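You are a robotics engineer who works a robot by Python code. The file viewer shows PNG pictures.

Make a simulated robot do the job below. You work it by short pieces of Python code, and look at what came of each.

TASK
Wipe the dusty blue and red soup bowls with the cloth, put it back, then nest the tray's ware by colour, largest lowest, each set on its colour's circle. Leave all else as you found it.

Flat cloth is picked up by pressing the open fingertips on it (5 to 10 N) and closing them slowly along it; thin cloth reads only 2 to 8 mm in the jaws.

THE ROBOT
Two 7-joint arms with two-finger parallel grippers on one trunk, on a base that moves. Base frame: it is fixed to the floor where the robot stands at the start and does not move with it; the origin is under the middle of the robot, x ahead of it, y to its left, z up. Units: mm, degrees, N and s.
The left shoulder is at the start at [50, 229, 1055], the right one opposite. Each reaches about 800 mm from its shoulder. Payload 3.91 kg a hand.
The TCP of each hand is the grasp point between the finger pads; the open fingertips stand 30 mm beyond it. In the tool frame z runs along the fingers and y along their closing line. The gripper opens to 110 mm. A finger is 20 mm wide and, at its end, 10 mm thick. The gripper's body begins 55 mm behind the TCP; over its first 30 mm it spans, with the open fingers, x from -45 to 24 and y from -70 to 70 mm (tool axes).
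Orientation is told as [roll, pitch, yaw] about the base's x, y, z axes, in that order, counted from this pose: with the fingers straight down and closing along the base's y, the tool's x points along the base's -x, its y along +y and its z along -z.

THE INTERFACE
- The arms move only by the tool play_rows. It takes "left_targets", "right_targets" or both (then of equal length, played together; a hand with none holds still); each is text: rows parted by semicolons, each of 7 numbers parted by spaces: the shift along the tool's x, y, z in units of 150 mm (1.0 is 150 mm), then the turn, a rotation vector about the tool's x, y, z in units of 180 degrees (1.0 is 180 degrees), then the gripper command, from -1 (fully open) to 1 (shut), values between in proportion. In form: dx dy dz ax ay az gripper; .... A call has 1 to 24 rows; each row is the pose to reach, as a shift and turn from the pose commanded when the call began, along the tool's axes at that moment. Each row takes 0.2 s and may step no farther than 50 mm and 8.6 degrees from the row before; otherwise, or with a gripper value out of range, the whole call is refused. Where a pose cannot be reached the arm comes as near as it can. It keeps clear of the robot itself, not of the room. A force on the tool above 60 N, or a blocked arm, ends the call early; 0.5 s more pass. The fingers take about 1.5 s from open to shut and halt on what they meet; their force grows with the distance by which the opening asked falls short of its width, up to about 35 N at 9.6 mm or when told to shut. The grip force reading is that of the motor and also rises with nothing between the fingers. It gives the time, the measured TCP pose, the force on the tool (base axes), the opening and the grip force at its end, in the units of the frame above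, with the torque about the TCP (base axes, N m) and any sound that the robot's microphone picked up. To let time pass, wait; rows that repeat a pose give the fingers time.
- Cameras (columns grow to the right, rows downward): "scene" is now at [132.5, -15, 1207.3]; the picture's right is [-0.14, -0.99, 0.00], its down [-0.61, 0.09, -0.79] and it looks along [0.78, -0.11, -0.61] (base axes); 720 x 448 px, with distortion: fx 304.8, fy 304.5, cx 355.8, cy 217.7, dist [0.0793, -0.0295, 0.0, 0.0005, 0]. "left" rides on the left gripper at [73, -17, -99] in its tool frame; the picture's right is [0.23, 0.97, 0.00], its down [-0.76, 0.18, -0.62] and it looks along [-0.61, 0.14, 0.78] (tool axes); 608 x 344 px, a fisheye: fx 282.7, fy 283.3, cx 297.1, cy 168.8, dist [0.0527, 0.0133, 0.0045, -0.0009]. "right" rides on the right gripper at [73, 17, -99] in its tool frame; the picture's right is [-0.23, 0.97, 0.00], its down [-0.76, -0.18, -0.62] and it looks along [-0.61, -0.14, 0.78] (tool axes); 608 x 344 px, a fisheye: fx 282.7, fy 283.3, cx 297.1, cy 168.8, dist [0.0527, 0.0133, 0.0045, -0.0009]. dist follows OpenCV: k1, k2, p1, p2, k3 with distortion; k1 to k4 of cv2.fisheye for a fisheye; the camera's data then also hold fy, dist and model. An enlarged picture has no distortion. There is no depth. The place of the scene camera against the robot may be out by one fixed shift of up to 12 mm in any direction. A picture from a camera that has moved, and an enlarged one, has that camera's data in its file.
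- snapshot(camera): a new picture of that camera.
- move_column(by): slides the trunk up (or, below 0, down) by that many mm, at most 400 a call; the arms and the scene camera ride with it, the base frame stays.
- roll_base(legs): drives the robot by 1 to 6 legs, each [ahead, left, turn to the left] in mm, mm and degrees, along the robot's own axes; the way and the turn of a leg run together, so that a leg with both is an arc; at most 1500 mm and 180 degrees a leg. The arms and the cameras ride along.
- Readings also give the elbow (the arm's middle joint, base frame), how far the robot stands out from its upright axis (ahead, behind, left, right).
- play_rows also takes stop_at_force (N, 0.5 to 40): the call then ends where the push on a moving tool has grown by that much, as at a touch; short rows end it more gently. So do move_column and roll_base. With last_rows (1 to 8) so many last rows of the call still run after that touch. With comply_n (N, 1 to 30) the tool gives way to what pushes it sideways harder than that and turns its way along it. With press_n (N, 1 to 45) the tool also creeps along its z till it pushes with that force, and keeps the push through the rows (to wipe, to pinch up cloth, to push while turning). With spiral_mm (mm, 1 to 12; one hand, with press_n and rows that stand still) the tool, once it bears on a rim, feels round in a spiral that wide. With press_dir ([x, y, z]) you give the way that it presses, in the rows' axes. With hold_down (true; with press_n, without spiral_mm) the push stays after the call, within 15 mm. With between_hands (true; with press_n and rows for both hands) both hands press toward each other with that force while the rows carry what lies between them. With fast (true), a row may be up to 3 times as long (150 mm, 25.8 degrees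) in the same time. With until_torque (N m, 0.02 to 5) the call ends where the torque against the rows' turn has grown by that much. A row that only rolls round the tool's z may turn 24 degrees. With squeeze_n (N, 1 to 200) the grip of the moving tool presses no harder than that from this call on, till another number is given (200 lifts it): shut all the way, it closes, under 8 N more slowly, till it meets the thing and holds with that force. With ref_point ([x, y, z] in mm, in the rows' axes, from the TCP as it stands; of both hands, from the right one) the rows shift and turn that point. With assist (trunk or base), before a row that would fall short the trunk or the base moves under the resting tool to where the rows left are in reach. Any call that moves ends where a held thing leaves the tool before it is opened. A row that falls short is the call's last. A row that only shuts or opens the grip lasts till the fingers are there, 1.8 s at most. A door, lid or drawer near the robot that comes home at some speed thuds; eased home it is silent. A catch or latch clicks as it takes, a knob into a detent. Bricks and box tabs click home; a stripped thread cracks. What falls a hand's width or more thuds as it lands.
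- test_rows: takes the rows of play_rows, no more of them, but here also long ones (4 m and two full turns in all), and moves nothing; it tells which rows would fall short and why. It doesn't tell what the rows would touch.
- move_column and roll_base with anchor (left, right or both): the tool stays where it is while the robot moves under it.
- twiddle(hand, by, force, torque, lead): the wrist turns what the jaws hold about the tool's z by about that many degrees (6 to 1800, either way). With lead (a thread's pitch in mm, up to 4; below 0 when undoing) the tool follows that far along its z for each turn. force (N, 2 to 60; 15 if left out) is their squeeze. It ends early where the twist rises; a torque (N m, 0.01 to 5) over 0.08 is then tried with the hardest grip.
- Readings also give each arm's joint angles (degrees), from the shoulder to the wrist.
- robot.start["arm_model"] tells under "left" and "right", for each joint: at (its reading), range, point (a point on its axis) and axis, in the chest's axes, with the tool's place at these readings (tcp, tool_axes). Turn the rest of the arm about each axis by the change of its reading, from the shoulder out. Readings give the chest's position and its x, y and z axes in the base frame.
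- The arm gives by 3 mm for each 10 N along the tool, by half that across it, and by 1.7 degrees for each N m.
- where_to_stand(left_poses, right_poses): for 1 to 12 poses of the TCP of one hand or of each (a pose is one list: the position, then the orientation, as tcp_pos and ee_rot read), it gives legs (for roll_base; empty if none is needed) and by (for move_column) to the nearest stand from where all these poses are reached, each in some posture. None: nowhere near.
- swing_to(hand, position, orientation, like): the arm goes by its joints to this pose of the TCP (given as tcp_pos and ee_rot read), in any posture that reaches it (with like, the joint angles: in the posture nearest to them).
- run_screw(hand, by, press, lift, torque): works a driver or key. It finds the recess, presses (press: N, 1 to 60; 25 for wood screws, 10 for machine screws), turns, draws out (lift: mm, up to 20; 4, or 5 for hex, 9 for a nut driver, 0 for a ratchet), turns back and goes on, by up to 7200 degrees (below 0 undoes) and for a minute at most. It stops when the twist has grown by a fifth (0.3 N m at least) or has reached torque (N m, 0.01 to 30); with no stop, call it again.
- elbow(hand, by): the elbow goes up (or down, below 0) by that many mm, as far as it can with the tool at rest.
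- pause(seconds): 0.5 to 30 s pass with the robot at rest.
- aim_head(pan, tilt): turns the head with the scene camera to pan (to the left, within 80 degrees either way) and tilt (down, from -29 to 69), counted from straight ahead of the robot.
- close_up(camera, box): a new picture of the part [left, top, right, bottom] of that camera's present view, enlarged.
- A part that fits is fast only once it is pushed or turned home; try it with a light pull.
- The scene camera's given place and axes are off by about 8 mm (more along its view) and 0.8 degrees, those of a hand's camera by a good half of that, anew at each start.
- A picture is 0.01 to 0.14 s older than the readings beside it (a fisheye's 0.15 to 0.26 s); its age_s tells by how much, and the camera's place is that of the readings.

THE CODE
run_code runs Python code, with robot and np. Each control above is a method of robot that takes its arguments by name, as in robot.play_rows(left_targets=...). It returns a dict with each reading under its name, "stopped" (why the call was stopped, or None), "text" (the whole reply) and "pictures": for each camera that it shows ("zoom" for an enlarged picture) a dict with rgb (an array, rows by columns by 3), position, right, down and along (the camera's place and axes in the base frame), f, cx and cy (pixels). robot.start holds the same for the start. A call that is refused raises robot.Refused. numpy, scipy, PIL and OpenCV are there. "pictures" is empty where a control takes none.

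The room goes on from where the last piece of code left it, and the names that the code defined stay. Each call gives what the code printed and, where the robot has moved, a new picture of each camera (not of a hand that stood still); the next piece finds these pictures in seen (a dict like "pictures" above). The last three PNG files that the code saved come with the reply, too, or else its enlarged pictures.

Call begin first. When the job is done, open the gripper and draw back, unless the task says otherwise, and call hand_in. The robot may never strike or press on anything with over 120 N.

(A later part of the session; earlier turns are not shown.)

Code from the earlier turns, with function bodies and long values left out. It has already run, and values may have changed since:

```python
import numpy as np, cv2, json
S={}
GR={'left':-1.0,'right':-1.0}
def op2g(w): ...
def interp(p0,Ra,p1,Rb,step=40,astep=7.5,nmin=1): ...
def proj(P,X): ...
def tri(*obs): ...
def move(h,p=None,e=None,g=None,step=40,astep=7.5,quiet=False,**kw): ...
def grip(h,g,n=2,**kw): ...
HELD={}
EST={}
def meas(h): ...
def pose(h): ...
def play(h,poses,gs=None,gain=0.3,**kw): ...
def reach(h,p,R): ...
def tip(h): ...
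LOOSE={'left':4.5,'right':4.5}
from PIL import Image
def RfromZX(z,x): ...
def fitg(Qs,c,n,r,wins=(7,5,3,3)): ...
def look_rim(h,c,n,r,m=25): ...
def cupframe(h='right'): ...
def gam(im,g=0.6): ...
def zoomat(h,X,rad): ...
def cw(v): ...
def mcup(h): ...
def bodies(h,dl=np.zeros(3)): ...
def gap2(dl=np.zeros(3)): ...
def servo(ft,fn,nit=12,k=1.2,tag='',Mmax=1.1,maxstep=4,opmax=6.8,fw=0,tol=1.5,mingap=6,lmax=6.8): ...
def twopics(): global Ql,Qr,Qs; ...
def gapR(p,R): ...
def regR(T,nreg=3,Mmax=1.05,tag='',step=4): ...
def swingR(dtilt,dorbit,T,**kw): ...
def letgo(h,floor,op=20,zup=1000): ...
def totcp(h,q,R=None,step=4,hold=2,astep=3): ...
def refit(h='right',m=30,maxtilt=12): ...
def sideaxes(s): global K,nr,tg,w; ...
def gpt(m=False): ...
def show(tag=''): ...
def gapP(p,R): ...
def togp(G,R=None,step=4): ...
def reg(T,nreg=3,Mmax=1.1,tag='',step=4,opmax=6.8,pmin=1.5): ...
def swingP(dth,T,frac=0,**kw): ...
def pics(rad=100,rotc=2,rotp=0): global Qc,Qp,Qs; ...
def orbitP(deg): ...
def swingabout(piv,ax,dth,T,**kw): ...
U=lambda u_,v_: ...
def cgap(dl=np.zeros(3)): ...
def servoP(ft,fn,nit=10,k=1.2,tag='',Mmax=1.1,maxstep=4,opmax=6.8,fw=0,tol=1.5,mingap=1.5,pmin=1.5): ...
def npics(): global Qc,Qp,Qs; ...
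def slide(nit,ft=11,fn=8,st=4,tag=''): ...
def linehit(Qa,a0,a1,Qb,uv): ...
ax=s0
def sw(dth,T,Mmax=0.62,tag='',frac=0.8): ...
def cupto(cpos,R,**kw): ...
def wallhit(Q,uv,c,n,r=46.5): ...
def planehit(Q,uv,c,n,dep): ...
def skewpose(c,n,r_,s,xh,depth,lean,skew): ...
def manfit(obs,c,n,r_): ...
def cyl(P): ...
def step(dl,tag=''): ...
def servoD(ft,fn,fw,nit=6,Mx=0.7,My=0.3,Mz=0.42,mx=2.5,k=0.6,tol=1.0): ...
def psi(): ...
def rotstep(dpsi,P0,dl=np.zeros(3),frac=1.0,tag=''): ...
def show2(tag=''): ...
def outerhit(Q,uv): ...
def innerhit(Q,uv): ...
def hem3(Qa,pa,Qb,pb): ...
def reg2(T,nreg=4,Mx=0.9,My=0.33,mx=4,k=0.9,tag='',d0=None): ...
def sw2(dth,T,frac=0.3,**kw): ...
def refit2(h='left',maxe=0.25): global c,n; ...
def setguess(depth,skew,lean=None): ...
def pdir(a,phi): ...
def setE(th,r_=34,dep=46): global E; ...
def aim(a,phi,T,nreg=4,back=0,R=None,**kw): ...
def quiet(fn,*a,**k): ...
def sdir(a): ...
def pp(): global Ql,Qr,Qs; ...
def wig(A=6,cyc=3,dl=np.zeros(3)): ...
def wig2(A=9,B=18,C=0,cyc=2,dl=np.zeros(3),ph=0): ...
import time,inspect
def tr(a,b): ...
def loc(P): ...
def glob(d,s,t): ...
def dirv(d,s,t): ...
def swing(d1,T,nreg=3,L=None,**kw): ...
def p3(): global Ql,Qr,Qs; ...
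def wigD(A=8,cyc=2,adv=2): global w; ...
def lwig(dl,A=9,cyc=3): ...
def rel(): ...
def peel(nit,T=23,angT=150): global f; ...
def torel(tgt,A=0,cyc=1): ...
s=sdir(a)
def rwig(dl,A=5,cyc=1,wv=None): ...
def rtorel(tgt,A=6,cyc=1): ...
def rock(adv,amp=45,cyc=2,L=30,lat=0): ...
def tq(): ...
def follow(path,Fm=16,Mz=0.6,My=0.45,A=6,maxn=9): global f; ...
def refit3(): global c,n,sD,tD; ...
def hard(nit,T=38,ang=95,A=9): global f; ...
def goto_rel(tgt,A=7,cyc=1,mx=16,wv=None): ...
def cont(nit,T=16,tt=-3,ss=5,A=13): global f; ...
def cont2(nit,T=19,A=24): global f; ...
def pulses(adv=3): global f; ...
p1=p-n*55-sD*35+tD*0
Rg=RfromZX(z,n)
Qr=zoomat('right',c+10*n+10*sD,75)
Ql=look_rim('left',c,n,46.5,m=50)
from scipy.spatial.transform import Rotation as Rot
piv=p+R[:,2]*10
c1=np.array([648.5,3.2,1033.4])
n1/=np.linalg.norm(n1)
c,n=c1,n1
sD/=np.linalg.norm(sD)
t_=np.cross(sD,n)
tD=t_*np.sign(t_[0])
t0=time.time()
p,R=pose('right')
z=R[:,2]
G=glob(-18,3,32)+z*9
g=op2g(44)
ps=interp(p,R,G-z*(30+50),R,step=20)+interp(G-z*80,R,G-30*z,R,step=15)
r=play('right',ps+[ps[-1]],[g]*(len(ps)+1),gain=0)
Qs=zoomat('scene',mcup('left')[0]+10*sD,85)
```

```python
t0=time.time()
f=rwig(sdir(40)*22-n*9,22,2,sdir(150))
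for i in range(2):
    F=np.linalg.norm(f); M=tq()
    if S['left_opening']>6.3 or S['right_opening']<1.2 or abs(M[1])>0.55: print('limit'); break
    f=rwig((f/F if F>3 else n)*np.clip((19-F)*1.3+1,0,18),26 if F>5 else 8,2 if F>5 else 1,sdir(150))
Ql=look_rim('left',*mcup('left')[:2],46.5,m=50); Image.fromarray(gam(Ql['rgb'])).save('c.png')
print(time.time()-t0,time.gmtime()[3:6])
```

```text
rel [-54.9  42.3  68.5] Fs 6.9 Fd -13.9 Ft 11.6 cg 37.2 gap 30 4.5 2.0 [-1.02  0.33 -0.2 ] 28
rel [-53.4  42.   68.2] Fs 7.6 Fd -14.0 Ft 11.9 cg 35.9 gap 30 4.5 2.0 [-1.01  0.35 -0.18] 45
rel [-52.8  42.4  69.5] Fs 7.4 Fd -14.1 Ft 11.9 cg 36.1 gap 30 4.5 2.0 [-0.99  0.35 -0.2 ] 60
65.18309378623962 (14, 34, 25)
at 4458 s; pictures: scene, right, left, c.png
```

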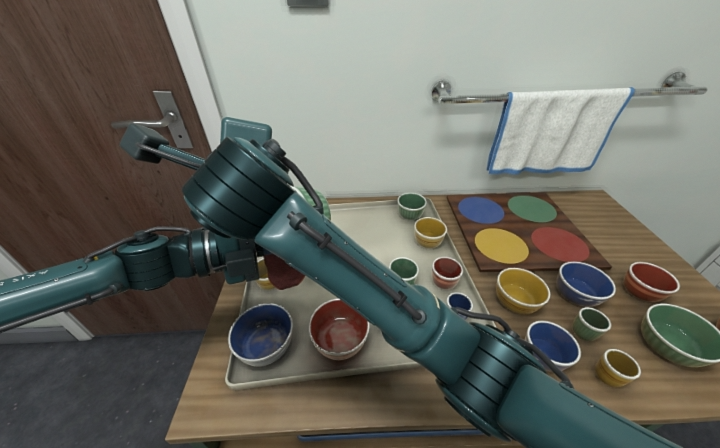

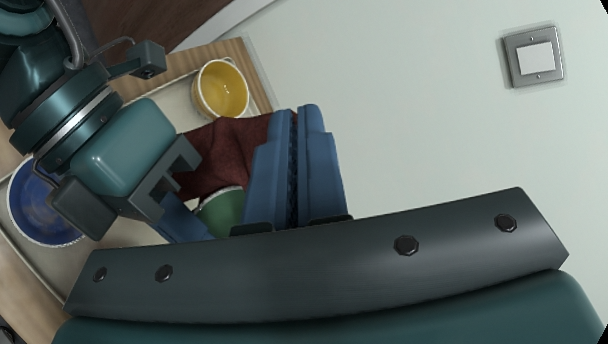

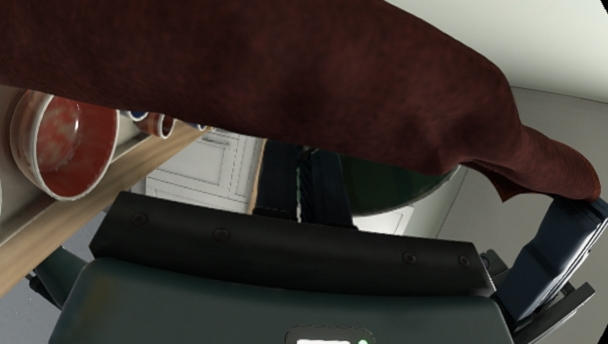

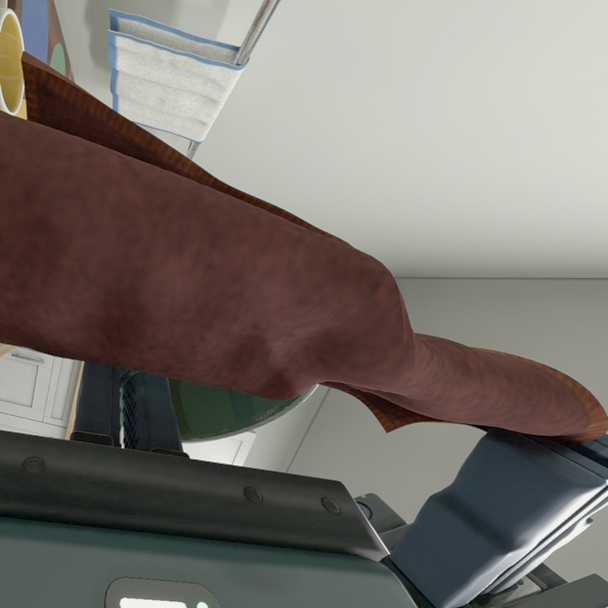

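```python
t0=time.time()
p,R=pose('right'); g=op2g(36); p1=p-f/np.linalg.norm(f)*32; z=R[:,2]
r=play('right',[(p+(p1-p)*0.5,R),(p1,R),(p1,R)]+[(p1-z*d+sD*d*0.4,R) for d in (10,35,65,90)],[1,1,g]+[g]*4,gain=0); print(r['stopped'],S['right_force'])
LOOSE['left']=7;LOOSE['right']=4.5;EST['left']=meas('left');EST['right']=meas('right')
c,n=cupframe('left'); p,R=pose('left')
s60=sdir(68); n2=np.array([-0.22,0.93,0.29]); n2/=np.linalg.norm(n2); up2=np.array([0,0,1.])-n2*n2[2]; up2/=np.linalg.norm(up2)
A_=np.stack([n,s60,np.cross(n,s60)],1); B_=np.stack([n2,up2,np.cross(n2,up2)],1); Rr=B_@A_.T
c2=np.array([660,0,1020.]); R2=Rr@R; p2=c2+Rr@(p-c)
print(p2,R2.round(2),reach('left',p2,R2),gap2())
move('left',p2,R2); print(S['left_joint angles'],gap2())
c,n=cupframe('left'); sP=Rr@sD; sD=up2.copy(); tD=np.cross(sD,n); tD*=np.sign(tD[0]); tD/=np.linalg.norm(tD)
z=sdir(125); Rg=RfromZX(z,n); G=glob(45,45,0)
move('right',G-z*(30+75),Rg); print(S['right_joint angles'],cgap(),gap2())
Qr=zoomat('right',glob(25,35,0),65); Image.fromarray(gam(Qr['rgb'])).save('b.png')
Qs=zoomat('scene',glob(25,35,0),75); Image.fromarray(gam(Qs['rgb'])).save('a.png')
print(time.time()-t0,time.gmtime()[3:6])
```

```text
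None [0.5, 0.4, 0.1]
[ 703.15    9.25 1000.89] [[ 0.58 -0.81 -0.08]
 [-0.39 -0.2  -0.9 ]
 [ 0.72  0.55 -0.43]] 497.5776165871473 86.22649261054059
left p=[705.6, 11.2, 1000.9] rot=[51.3, 45.7, 145.4] F=[-0.2, -0.2, -1.0] open=4.4 gf=35.2
[73.9, 43.3, -84.3, 78.5, -36.7, 55.7, -43.9] 99.80263103609275
right p=[594.8, -86.9, 1108.1] rot=[54.7, 16.7, -76.9] F=[-0.5, -0.1, -0.7] open=35.9 gf=0.0
[37.1, 1.9, -36.6, 132.3, 11.5, -104.3, 132.6] 56.86381858567238 59.82165305352098
41.08828830718994 (14, 35, 29)
at 4467 s; pictures: scene, right, left, b.png, a.png
```

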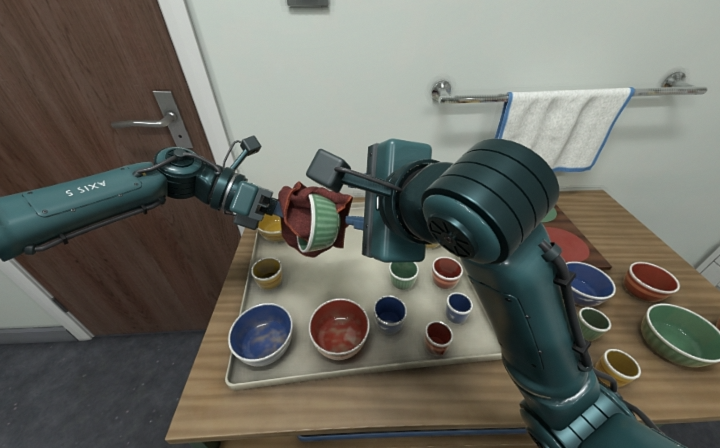

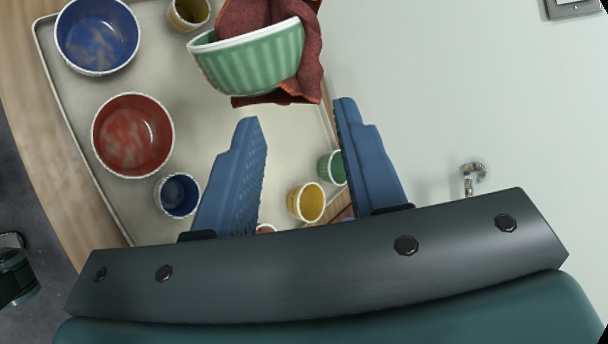

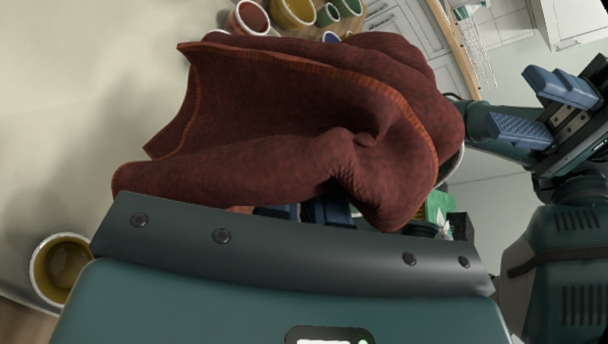

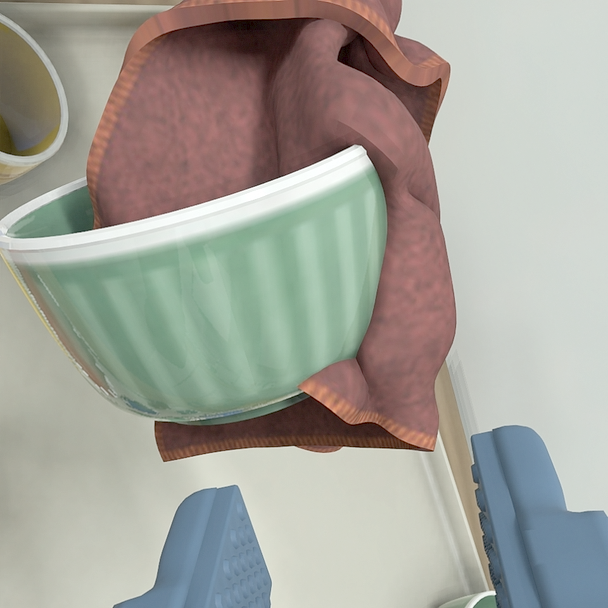

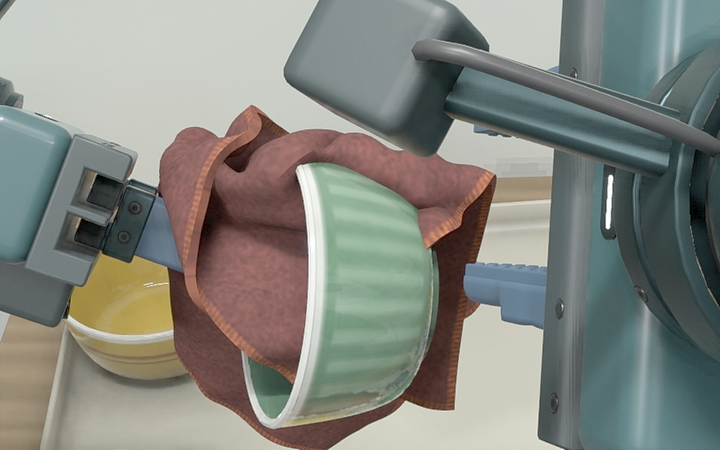

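```python
t0=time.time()
for nm,a,b in (('Cend',(428,246),(302,388)),('tipfin',(494,178),(435,440)),('p2',(418,212),(358,360))):
    P,e=tr(a,b); print(nm,round(e,1),cyl(P))
print(outerhit(Qr,(302,388)))
p,R=pose('left'); ax=np.cross(sdir(30),sD); ax/=np.linalg.norm(ax); Rr=Rot.from_rotvec(ax*np.radians(30)).as_matrix()
c2=c+np.array([8,0,-30.]); move('left',c2+Rr@(p-c),Rr@R); c,n=cupframe('left'); sP=Rr@sP
s=sdir(-12); z=-s*np.cos(np.radians(8))+n*np.sin(np.radians(8)); Rg=RfromZX(z,n); G=c-33*n+s*46.5
print(reach('right',G-30*z,Rg))
move('right',G-z*(30+50),Rg,g=op2g(36)); print(S['right_joint angles'],cgap(),gap2())
Qr=zoomat('right',G-z*10,55); Image.fromarray(gam(Qr['rgb'])).save('b.png')
Qs=zoomat('scene',G,65); Image.fromarray(gam(Qs['rgb'])).save('a.png')
print([np.round(proj(Q,G)) for Q in (Qr,Qs)],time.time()-t0,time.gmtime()[3:6])
```

```text
Cend 3.4 dep 40.7 r 52.9 az -28
tipfin 2.0 dep 71.4 r 53.9 az 10
p2 4.1 dep 47.2 r 39.4 az 7
Traceback (most recent call last):
  File "code427", line 4, in <module>
    print(outerhit(Qr,(302,388)))
          ~~~~~~~~^^^^^^^^^^^^^^
  File "code348", line 3, in outerhit
    prof=46.5+3.5+np.interp(dep,[0,15,30,40,46,53],[-2,-3.3,-5.8,-9,-13,-25]); i=np.where((dep>0)&(dep<52)&(rad<prof))[0][0]; return cyl(P[i])
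                                                                                 ~~~~~~~~~~~~~~~~~~~~~~~~~~~~~~~~~~~~~~~~^^^
IndexError: index 0 is out of bounds for axis 0 with size 0
at 4467 s; pictures: none, as the robot has not moved
```

```python
t0=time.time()
c1,n1,N,e=fitg([Qr,Qs],c,n,46.5,wins=(25,16,10,7,5,3)); print(c,n,c1,n1,N,e)
p,R=meas('left')
if N>30 and e<0.3 and n1@n>0.93: HELD['left'].update(c=R.T@(c1-p),n=R.T@n1)
c,n=cupframe('left'); sD=np.array([0,0,1.])-n*n[2]; sD/=np.linalg.norm(sD); tD=np.cross(sD,n); tD*=np.sign(tD[0])
print('tip',cyl(p+30*R[:,2]))
for nm,a,b in (('Cend',(428,246),(302,388)),('tipfin',(494,178),(435,440)),('p2',(418,212),(358,360))):
    P,e=tr(a,b); print(nm,round(e,1),cyl(P))
p,R=pose('left'); ax=np.cross(sdir(30),sD); ax/=np.linalg.norm(ax); Rr=Rot.from_rotvec(ax*np.radians(28)).as_matrix()
c2=c+np.array([8,0,-30.]); move('left',c2+Rr@(p-c),Rr@R); c,n=cupframe('left')
s=sdir(-14); z=-s*np.cos(np.radians(8))+n*np.sin(np.radians(8)); Rg=RfromZX(z,n); G=c-33*n+s*46.5
print(reach('right',G-30*z,Rg))
move('right',G-z*(30+50),Rg,g=op2g(36)); print(S['right_joint angles'],cgap(),gap2())
Qr=zoomat('right',G-z*10,55); Image.fromarray(gam(Qr['rgb'])).save('b.png')
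Qs=zoomat('scene',G,65); Image.fromarray(gam(Qs['rgb'])).save('a.png')
print([np.round(proj(Q,G)) for Q in (Qr,Qs)],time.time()-t0,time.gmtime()[3:6])
```

```text
[ 660.72    0.57 1019.96] [-0.22  0.93  0.29] [ 651.9    -2.43 1038.49] [-0.28  0.91  0.31] 44 0.2432554697363526
tip dep 44.9 r 61.8 az 133
Cend 3.4 dep 45.0 r 33.1 az -32
tipfin 2.0 dep 77.6 r 38.3 az 23
p2 4.1 dep 53.4 r 24.0 az 30
left p=[724.9, 2.5, 997.8] rot=[11.4, 54.8, 105.3] F=[-0.2, 0.1, -1.6] open=4.4 gf=34.9
458.32513159815227
right p=[652.8, -86.9, 1112.7] rot=[14.6, 25.4, -71.3] F=[0.5, -0.3, -0.4] open=35.9 gf=0.1
[61.4, 3.3, -29.1, 91.6, 61.1, -113.9, 130.2] 55.08035718969153 53.85356053261742
[array([[306., 292.]]), array([[363., 227.]])] 49.2042179107666 (14, 37, 2)
at 4470 s; pictures: scene, right, left, b.png, a.png
```

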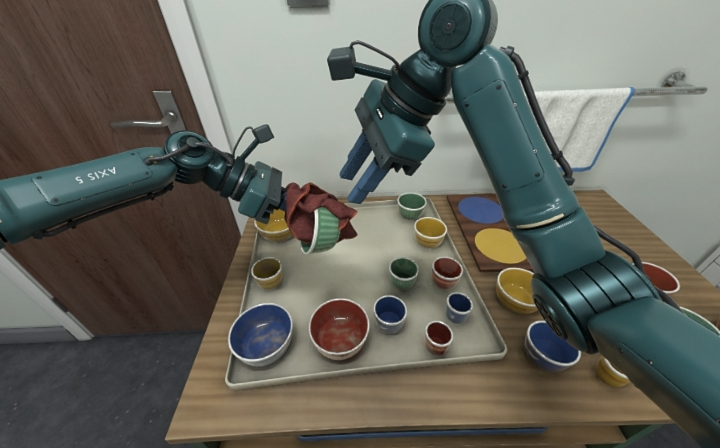

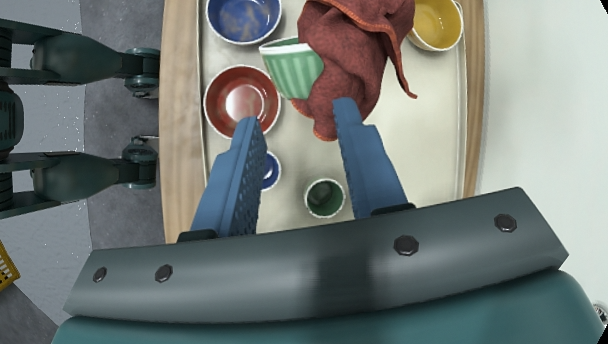

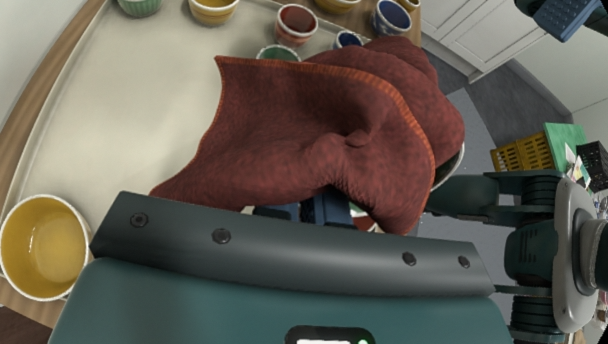

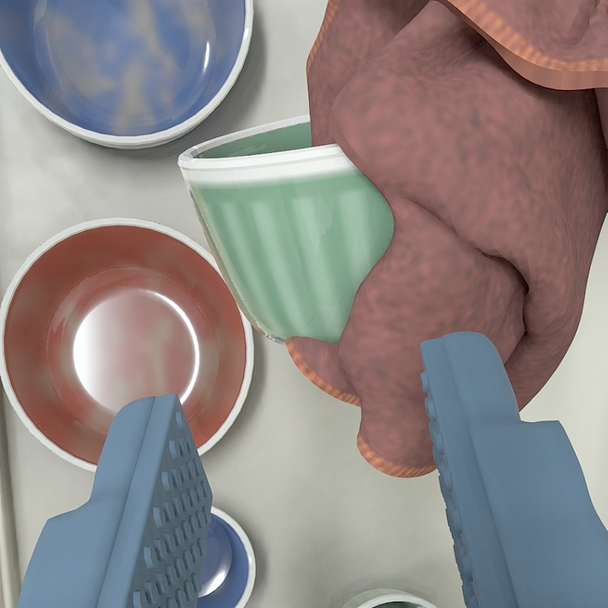

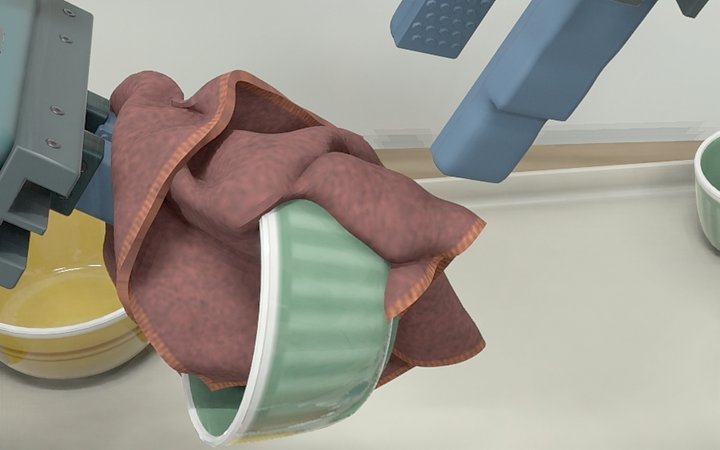

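```python
p,R=meas('left')
cg_=c+Rr@np.array([8.8,3,-18.5]); ng=Rr@np.array([-0.22,0.93,0.29]); ng/=np.linalg.norm(ng)
for Qs_ in ([Qr,Qs],):
    c1,n1,N,e=fitg(Qs_,cg_,ng,46.5,wins=(20,14,10,7,5,3)); print(cg_,ng,c1,n1,N,e)
c,n=(c1,n1) if np.linalg.norm(c1-cg_)<9 and n1@ng>0.97 else (cg_,ng)
HELD['left'].update(c=R.T@(c-p),n=R.T@n)
sD=np.array([0,0,1.])-n*n[2]; sD/=np.linalg.norm(sD); tD=np.cross(sD,n); tD*=np.sign(tD[0])
print('tip',cyl(p+30*R[:,2]))
for nm,a,b in (('Cend',(388,318),(288,340)),('p2',(390,265),(342,342)),('p3',(350,232),(368,272)),('p4',(305,197),(393,222)),('lip',(268,212),(338,148)),('fin',(485,224),(372,455)),('hem',(440,262),(358,402))):
    P,e=tr(a,b); print(nm,round(e,1),cyl(P))
print(cyl(tip('right')))
```

```text
[675.08   0.76 997.19] [-0.22  0.92  0.32] [678.33   5.81 994.65] [-0.32  0.82  0.47] 32 0.37179629239568945
tip dep 44.3 r 34.7 az 76
Cend 0.9 dep 39.4 r 50.9 az -48
p2 0.6 dep 38.6 r 54.2 az -31
p3 2.0 dep 23.8 r 55.2 az -21
p4 2.4 dep 10.8 r 58.7 az -13
lip 0.3 dep -4.9 r 58.7 az -21
fin 3.4 dep 58.4 r 75.6 az -25
hem 1.3 dep 53.8 r 58.1 az -29
dep 14.4 r 121.9 az -24
at 4470 s; pictures: none, as the robot has not moved
```

```python
t0=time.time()
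P2=tr((390,265),(342,342))[0]; P3=tr((350,232),(368,272))[0]; P4=tr((305,197),(393,222))[0]
c=c+sdir(-20)*11; p,R=meas('left'); HELD['left'].update(c=R.T@(c-p))
p,R=pose('right'); z=R[:,2]; yv=R[:,1]*np.sign(R[:,1]@tD)
G=0.65*P3+0.35*P2+yv*8+z*1
ps=interp(p,R,G-z*(30+16),R,step=18); r=play('right',ps,gain=0); print(r['stopped'],[l for l in r['text'].split('\n') if 'out of reach' in l])
p,R=pose('right'); r=play('right',[(p+z*d,R) for d in (6,11,15,18)],gain=0,stop_at_force=3); print(r['stopped'],(tip('right')-G)@z,S['right_force'])
p,R=meas('right'); EST['right']=(p,R)
if r['stopped']: p=p-z*1.5
play('right',[(p,R)]*3,[GR['right'],1,1],gain=0,squeeze_n=35); print(S['right_opening'],S['right_grasp_force'],S['right_force'])
GP=np.array([0,0,24.]); LOOSE['left']=60;LOOSE['right']=60; print(rel())
u=(P4-P2)/np.linalg.norm(P4-P2); print(u,n)
Qs=zoomat('scene',G,65); Image.fromarray(gam(Qs['rgb'])).save('a.png')
if S['right_opening']>1.2:
    f=rwig(u*8-z*4,6,1,yv)
    for i in range(4):
        F=np.linalg.norm(f); M=tq()
        if S['left_opening']>6.3 or S['right_opening']<1.2 or abs(M[1])>0.5: print('limit'); break
        f=rwig((u-z*0.45)*np.clip((15-F)*1.0+1,0,12),9,2 if F>5 else 1,yv)
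Qs=zoomat('scene',G,75); Image.fromarray(gam(Qs['rgb'])).save('b.png')
print(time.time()-t0,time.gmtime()[3:6])
```

```text
None []
stopped in row 4 (right hand): the force on the tool changed by as much as was asked; the commanded pose now lies on the row's line, as far along as the tool got -0.47568226087809723 [0.7, -1.7, 1.1]
3.5 35.1 [2.3, 0.0, 1.6]
[ 29.51  50.64 -10.26]
[0.19 0.71 0.68] [-0.32  0.82  0.47]
rel [ 30.8  50.5 -13.2] Fs 0.9 Fd -4.6 Ft -0.9 cg 0.5 gap 2 4.4 3.5 [-0.18  0.2   0.07] 66
rel [ 24.3  55.2 -11.5] Fs 6.1 Fd -8.8 Ft 1.4 cg 3.3 gap 4 4.4 3.5 [-0.4   0.47 -0.12] 78
rel [ 19.5  57.7 -10.3] Fs 6.0 Fd -8.5 Ft 2.0 cg 4.5 gap 5 4.4 3.4 [-0.45  0.45 -0.23] 99
rel [17.1 57.6 -9.3] Fs 9.3 Fd -10.7 Ft 3.0 cg 3.9 gap 4 4.4 3.4 [-0.57  0.63 -0.43] 118
limit
123.41979336738586 (14, 39, 37)
at 4487 s; pictures: scene, right, left, a.png, b.png
```

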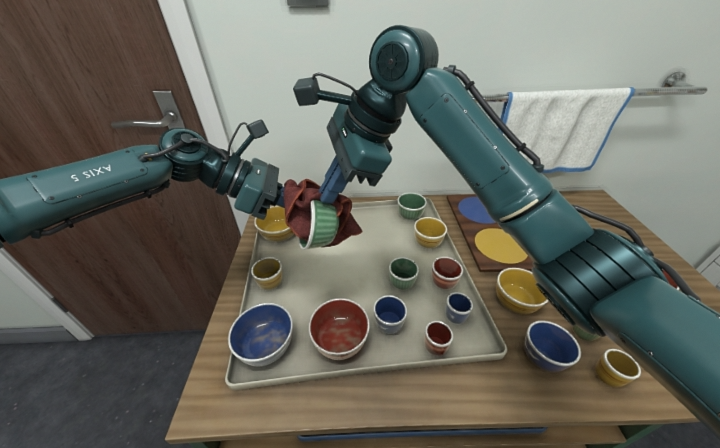

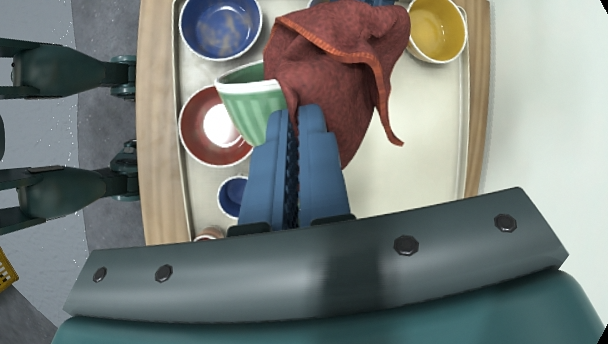

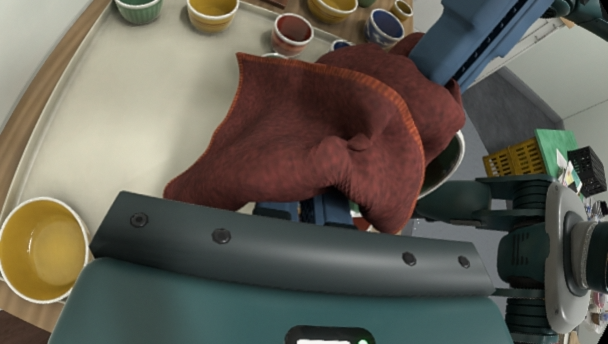

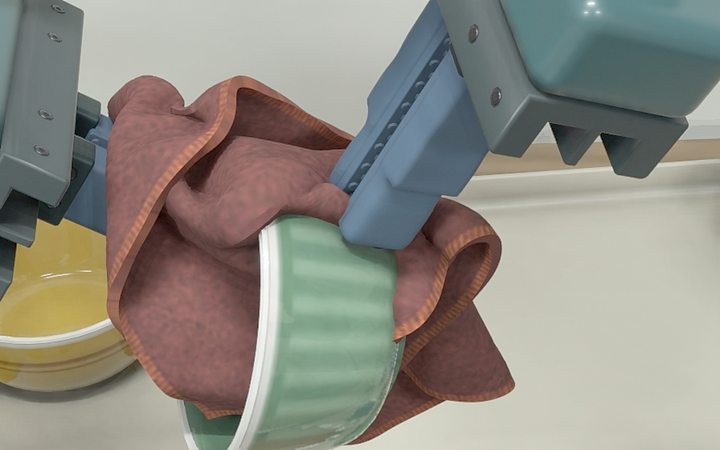

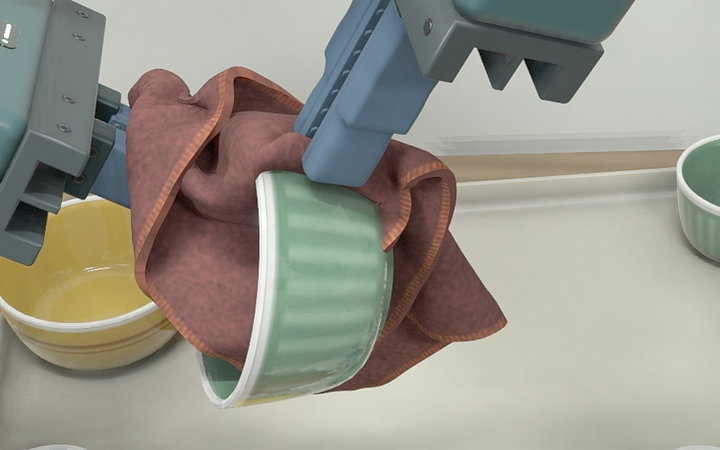

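```python
t0=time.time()
for i in range(4):
    F=np.linalg.norm(f); M=tq()
    if S['left_opening']>6.3 or S['right_opening']<1.2 or abs(M[1])>0.78: print('limit'); break
    dl=n*np.clip((13.5-f@n)*1.3,0,14)+sdir(-15)*np.clip((5-f@sdir(-15))*0.7,-3,3)
    f=rwig(dl,12 if F>4 else 4,2 if F>4 else 0,yv)
    if rel()[0]<-55: break
Qs=zoomat('scene',mcup('left')[0]+20*sD,75); Image.fromarray(gam(Qs['rgb'])).save('b.png')
print(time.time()-t0,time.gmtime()[3:6])
```

```text
rel [12.3 55.6 -9.1] Fs 8.4 Fd -9.9 Ft 1.7 cg 1.1 gap 3 4.4 3.4 [-0.55  0.53 -0.3 ] 20
rel [  9.9  56.6 -10. ] Fs 7.9 Fd -12.3 Ft 3.4 cg 1.9 gap 3 4.4 3.4 [-0.61  0.68 -0.26] 37
rel [ 7.7 54.9 -8. ] Fs 6.6 Fd -10.7 Ft 3.0 cg 0.4 gap 1 4.4 3.4 [-0.59  0.52 -0.24] 55
rel [ 6.6 53.7 -8.5] Fs 6.8 Fd -13.5 Ft 2.6 cg -0.9 gap 2 4.5 3.4 [-0.74  0.63 -0.24] 71
75.24269318580627 (14, 41, 8)
at 4500 s; pictures: scene, right, b.png
```

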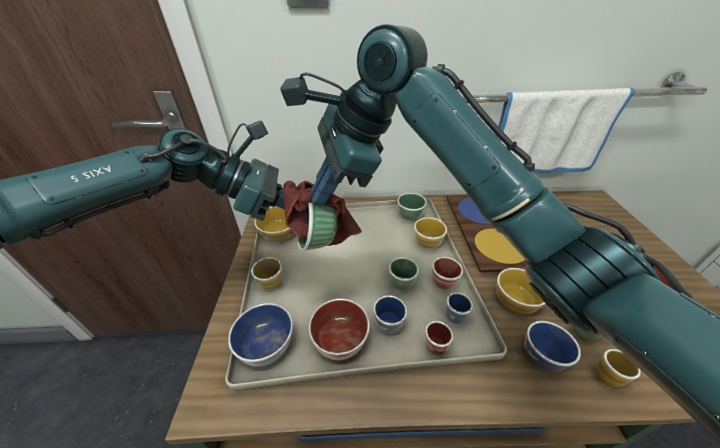

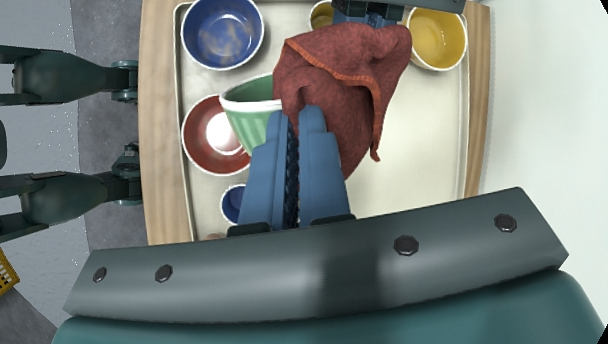

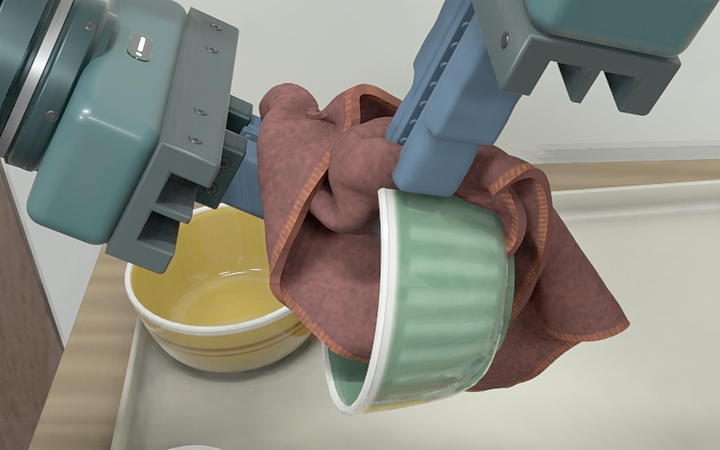

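```python
t0=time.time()
def stroke(dl,k=6):
    global f
    p,R=pose('right'); r=play('right',[(p+dl*min(1,i/k),R) for i in range(1,k+4)],gain=0)
    if r['stopped'] or 'out of reach' in r['text']: print('STOP/SHORT',r['stopped'],[l for l in r['text'].split('\n') if 'out of reach' in l]); EST['right']=meas('right')
    f=np.array(S.get('left_mean force',S['left_force']))+[0,0,0.9]
    print('rel',rel().round(1),'Fs %.1f Fd %.1f Ft %.1f'%(f@sD,-f@n,f@tD),S['left_opening'],S['right_opening'],tq().round(2),'%.0f'%(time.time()-t0))
    return S['left_opening']<6.5 and S['right_opening']>1.2 and np.linalg.norm(f)<32
ok=stroke(-tD*24-n*7+sD*1)
if ok and abs(tq()[2])<0.75: ok=stroke(-tD*14-sD*4-n*1,4)
Qs=zoomat('scene',mcup('left')[0]+20*sD,75); Image.fromarray(gam(Qs['rgb'])).save('a.png')
print(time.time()-t0,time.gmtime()[3:6])
```

```text
rel [  8.2  53.9 -16. ] Fs 10.4 Fd -9.6 Ft -19.1 4.8 3.4 [-0.25  0.22  0.37] 11
rel [  9.   47.2 -31.1] Fs 11.6 Fd -9.1 Ft -16.8 4.4 3.6 [-0.5   0.22 -0.09] 19
23.80547785758972 (14, 42, 12)
at 4504 s; pictures: scene, right, left, a.png
```

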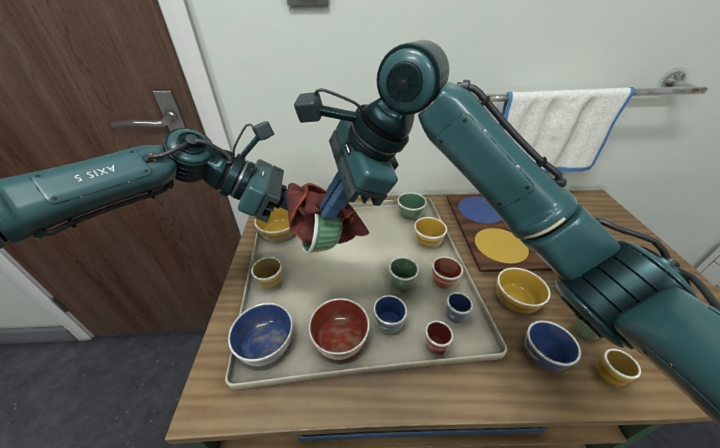

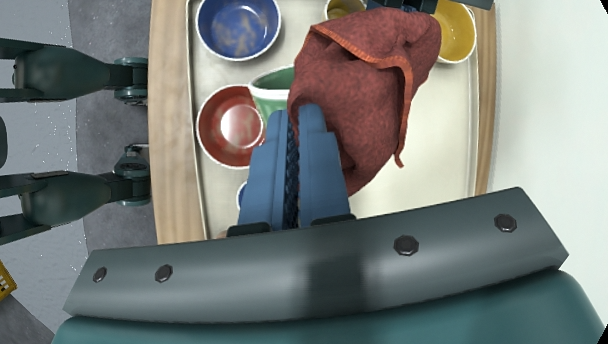

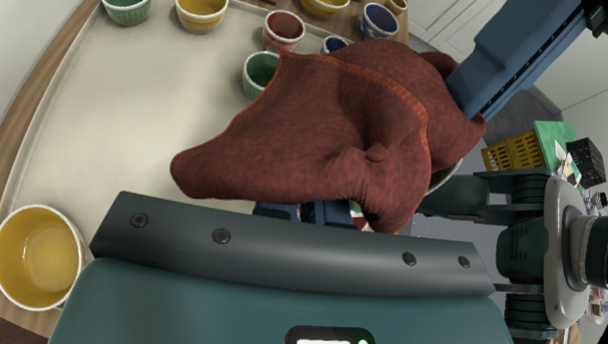

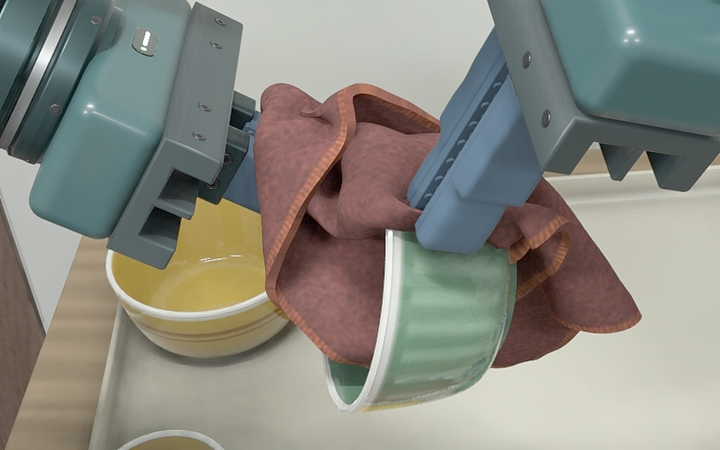

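```python
t0=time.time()
def spiral(daz,ddep,dr=0,k=6):
    global f
    cm,nm=mcup('left')[:2]; p,R=pose('right'); ax=np.cross(sD,tD); ps=[]
    r_=rel(); a0=np.degrees(np.arctan2(r_[2],r_[1]))
    for i in range(1,k+4):
        q=min(1,i/k); Rr=Rot.from_rotvec(ax*np.radians(daz*q)).as_matrix()
        ps.append((cm+Rr@(p-cm)+n*ddep*q+sdir(a0+daz*q)*dr*q,Rr@R))
    r=play('right',ps,gain=0)
    if r['stopped'] or 'out of reach' in r['text']: print('STOP/SHORT',r['stopped'],[l for l in r['text'].split('\n') if 'out of reach' in l]); EST['right']=meas('right')
    f=np.array(S.get('left_mean force',S['left_force']))+[0,0,0.9]; r_=rel(); a=np.degrees(np.arctan2(r_[2],r_[1]))
    print('dep %.1f r %.1f az %.0f'%(r_[0],np.hypot(r_[1],r_[2]),a),'Fr %.1f Fn %.1f Faz %.1f'%(f@sdir(a),f@n,f@sdir(a+90)),S['left_opening'],S['right_opening'],tq().round(2),'%.0f'%(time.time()-t0))
    M=tq(); return S['left_opening']<6.5 and S['right_opening']>1.2 and np.linalg.norm(f)<30 and abs(M[2])<0.8 and abs(M[1])<0.7 and abs(M[0])<1.25
ok=spiral(-13,4,-4)
for i in range(3):
    if not ok: break
    r_=rel(); a=np.degrees(np.arctan2(r_[2],r_[1]))
    ok=spiral(-12 if a>-75 else 0,np.clip((13-f@n)*1.0+2,0,10),np.clip((8-f@sdir(a))*0.6,-5,3))
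Qs=zoomat('scene',mcup('left')[0]+10*sD,75); Image.fromarray(gam(Qs['rgb'])).save('a.png')
print(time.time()-t0,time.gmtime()[3:6])
```

```text
dep 5.5 r 56.3 az -42 Fr 16.9 Fn 10.6 Faz -8.1 4.5 3.6 [-0.59  0.2   0.23] 12
dep 4.2 r 55.3 az -47 Fr 13.8 Fn 13.3 Faz -12.0 4.9 3.6 [-0.69  0.13  0.64] 23
dep 0.2 r 55.0 az -56 Fr 13.4 Fn 12.7 Faz -13.3 6.5 3.6 [-0.63  0.06  0.84] 33
36.50455570220947 (14, 43, 6)
at 4510 s; pictures: scene, right, left, a.png
```

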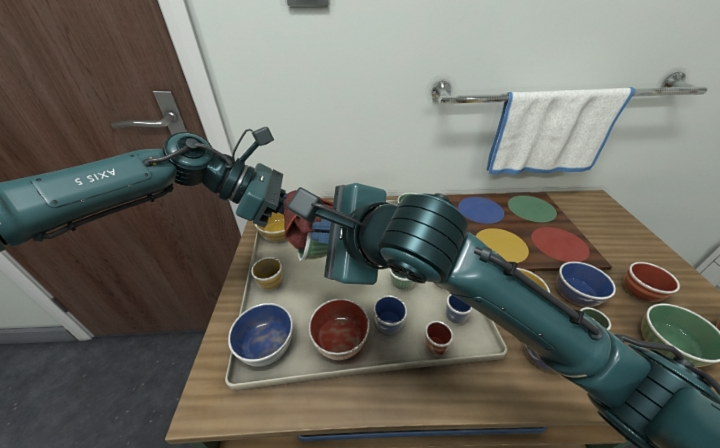

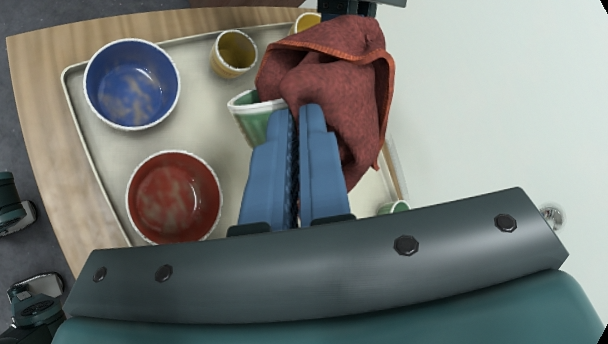

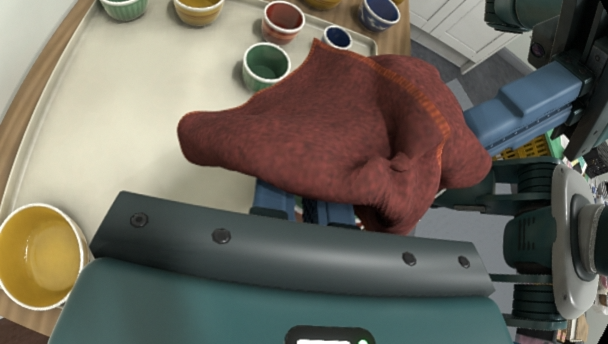

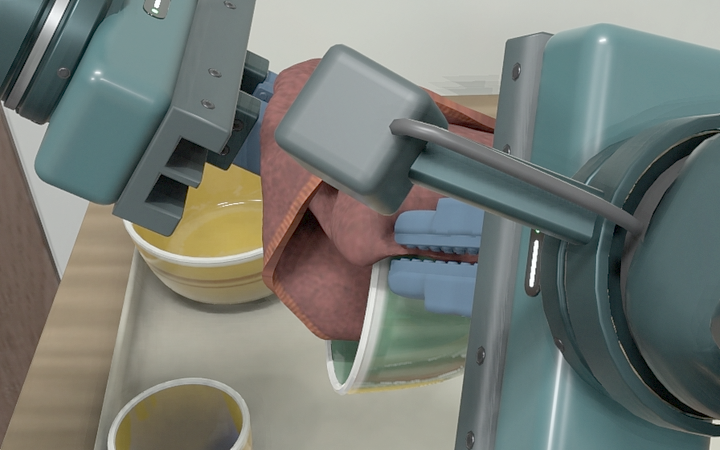

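```python
t0=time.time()
ok=spiral(13,5,-2)
for dz in (12,12,-14,-12):
    r_=rel(); a=np.degrees(np.arctan2(r_[2],r_[1])); M=tq()
    if S['left_opening']>6.6 or S['right_opening']<1.2 or np.linalg.norm(f)>30: break
    ok=spiral(dz,np.clip((17-f@n)*1.0+1,0,12) if abs(M[1])<0.6 else 0,np.clip((10-f@sdir(a))*0.6,-4,3))
Qs=zoomat('scene',mcup('left')[0]+10*sD,75); Image.fromarray(gam(Qs['rgb'])).save('a.png')
print(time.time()-t0,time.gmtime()[3:6])
```

```text
dep 1.5 r 53.9 az -49 Fr 8.3 Fn 15.6 Faz -8.3 5.7 3.6 [-0.95  0.26  0.63] 11
dep -5.0 r 53.4 az -43 Fr 7.3 Fn 13.0 Faz -4.4 4.8 3.2 [-0.81  0.28  0.21] 21
dep -8.7 r 52.1 az -36 Fr 7.4 Fn 15.8 Faz -0.1 4.7 3.2 [-1.1   0.49 -0.01] 34
dep -6.9 r 53.6 az -46 Fr 11.3 Fn 17.6 Faz -5.1 4.9 3.5 [-1.05  0.37  0.28] 46
dep -8.6 r 53.4 az -50 Fr 11.6 Fn 17.3 Faz -10.7 5.1 3.5 [-0.92  0.31  0.65] 58
61.264673709869385 (14, 44, 24)
at 4520 s; pictures: scene, right, left, a.png
```

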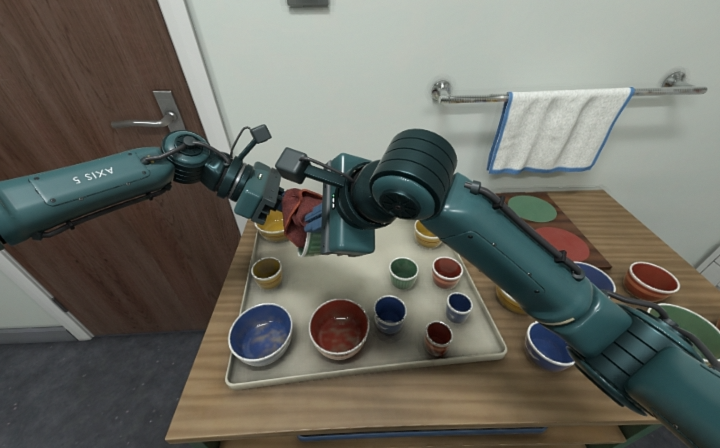

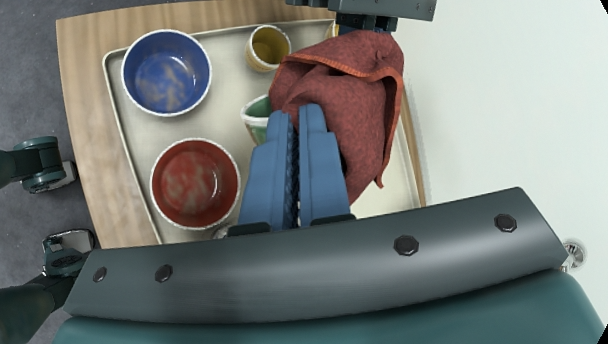

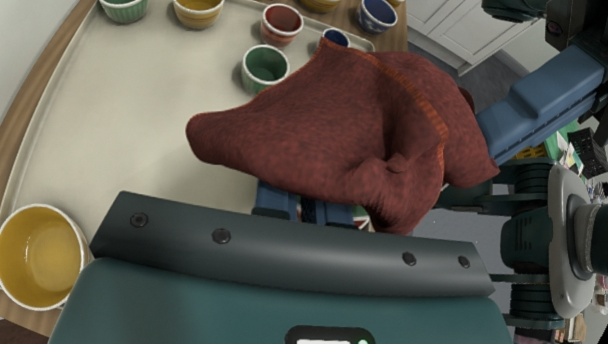

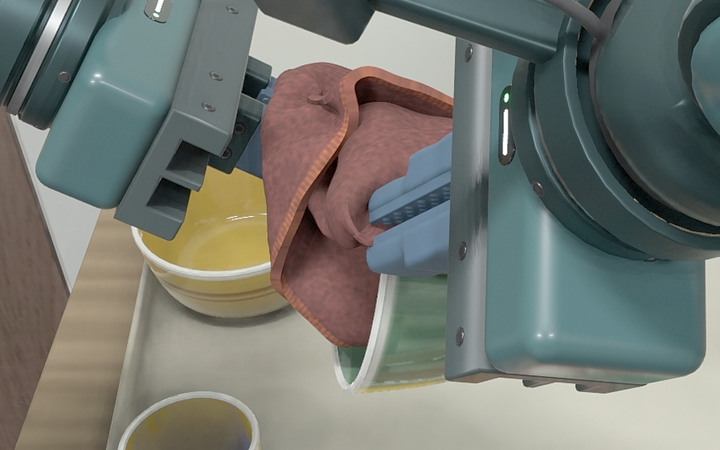

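```python
t0=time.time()
for dz in (22,16,-20,-20,22,18):
    r_=rel(); a=np.degrees(np.arctan2(r_[2],r_[1])); M=tq(); F=np.linalg.norm(f)
    if S['left_opening']>6.6 or S['right_opening']<1.2 or F>30: print('limit'); break
    if F<3 and r_[0]<-30: break
    ok=spiral(dz,np.clip((17-f@n)*1.0+2,0,14) if abs(M[1])<0.62 and abs(M[0])<1.2 else 0,np.clip((9-f@sdir(a))*0.6,-4,3),k=5)
Qs=zoomat('scene',mcup('left')[0]+10*sD,75); Image.fromarray(gam(Qs['rgb'])).save('a.png')
print(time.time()-t0,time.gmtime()[3:6])
```

```text
dep -8.3 r 52.5 az -39 Fr 6.7 Fn 17.0 Faz -1.2 5.1 3.1 [-1.17  0.45  0.08] 11
dep -11.8 r 52.4 az -25 Fr 5.0 Fn 16.1 Faz 4.1 5.0 3.1 [-1.14  0.56 -0.24] 20
dep -13.1 r 52.1 az -41 Fr 8.5 Fn 18.0 Faz -2.5 5.1 3.1 [-1.11  0.39  0.16] 29
dep -14.7 r 52.9 az -51 Fr 11.6 Fn 17.7 Faz -10.6 5.5 3.0 [-0.86  0.25  0.72] 39
dep -16.4 r 52.7 az -41 Fr 6.2 Fn 17.4 Faz -1.2 5.2 3.5 [-1.13  0.38  0.15] 49
dep -17.4 r 51.9 az -24 Fr 5.9 Fn 17.2 Faz 3.1 5.2 3.5 [-1.18  0.5  -0.15] 60
63.2199547290802 (14, 45, 40)
at 4530 s; pictures: scene, right, left, a.png
```

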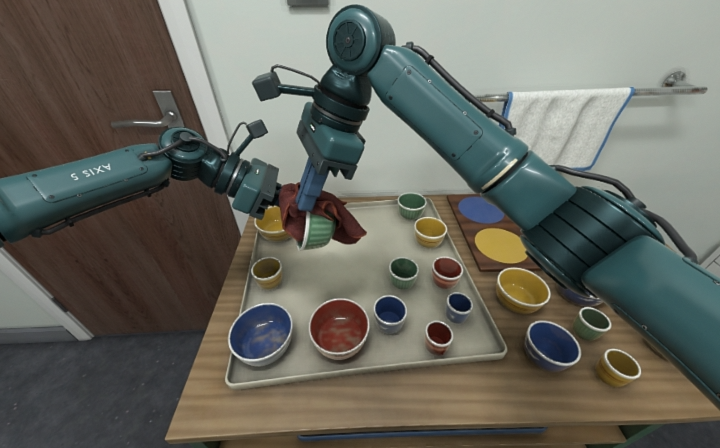

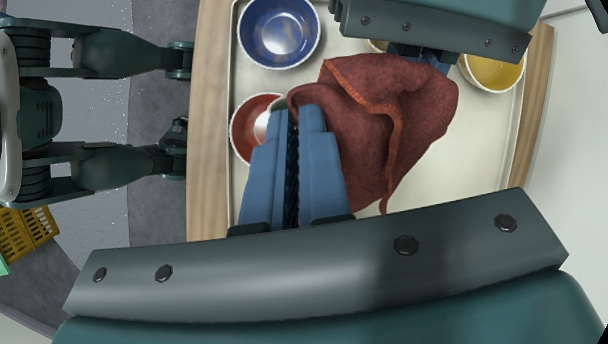

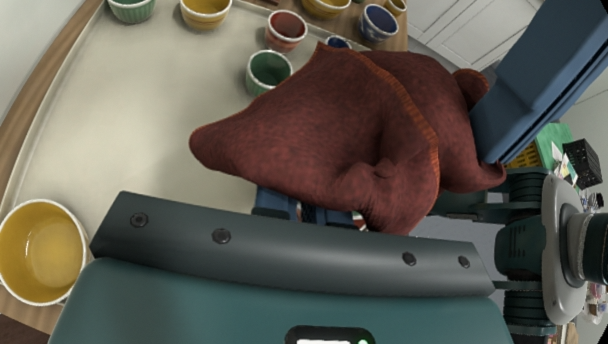

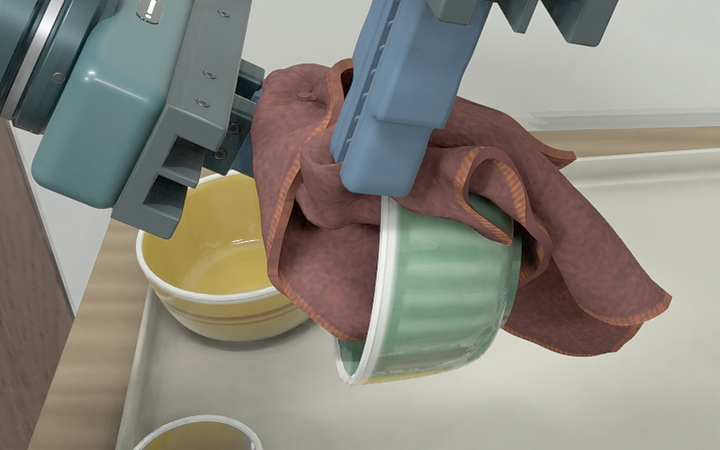

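```python
t0=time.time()
p,R=pose('right'); g=op2g(24); s=sdir(-25); z=R[:,2]
p1=p-s*22-n*11
r=play('right',[(p-s*8-n*4,R),(p-s*16-n*8,R),(p1,R),(p1,R),(p1,R),(p1,R)]+[(p1-z*d,R) for d in (15,40,65)],[1,1,1,1,g,g,g,g,g],gain=0); print(r['stopped'],S['right_force'])
LOOSE['left']=7;LOOSE['right']=4.5;EST['left']=meas('left');EST['right']=meas('right')
c,n=cupframe('left')
z=sdir(115); Rg=RfromZX(z,n); G=glob(-15,0,-10)
move('right',G-z*(30+75),Rg,g=op2g(34)); print(S['right_joint angles'],cgap(),gap2())
Qr=zoomat('right',glob(0,5,-5),65); Image.fromarray(gam(Qr['rgb'])).save('b.png')
Qs=zoomat('scene',glob(10,5,-5),75); Image.fromarray(gam(Qs['rgb'])).save('a.png')
print(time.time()-t0,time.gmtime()[3:6])
```

```text
None [0.0, 0.7, -0.6]
right p=[580.3, -44.1, 1051.4] rot=[64.9, 28.0, -68.8] F=[0.4, -0.3, 0.2] open=34.2 gf=0.0
[35.3, 19.4, -55.8, 132.6, 7.4, -73.0, 157.7] 36.5561173888205 37.10984256741266
31.287177324295044 (14, 47, 9)
at 4535 s; pictures: scene, right, left, b.png, a.png
```

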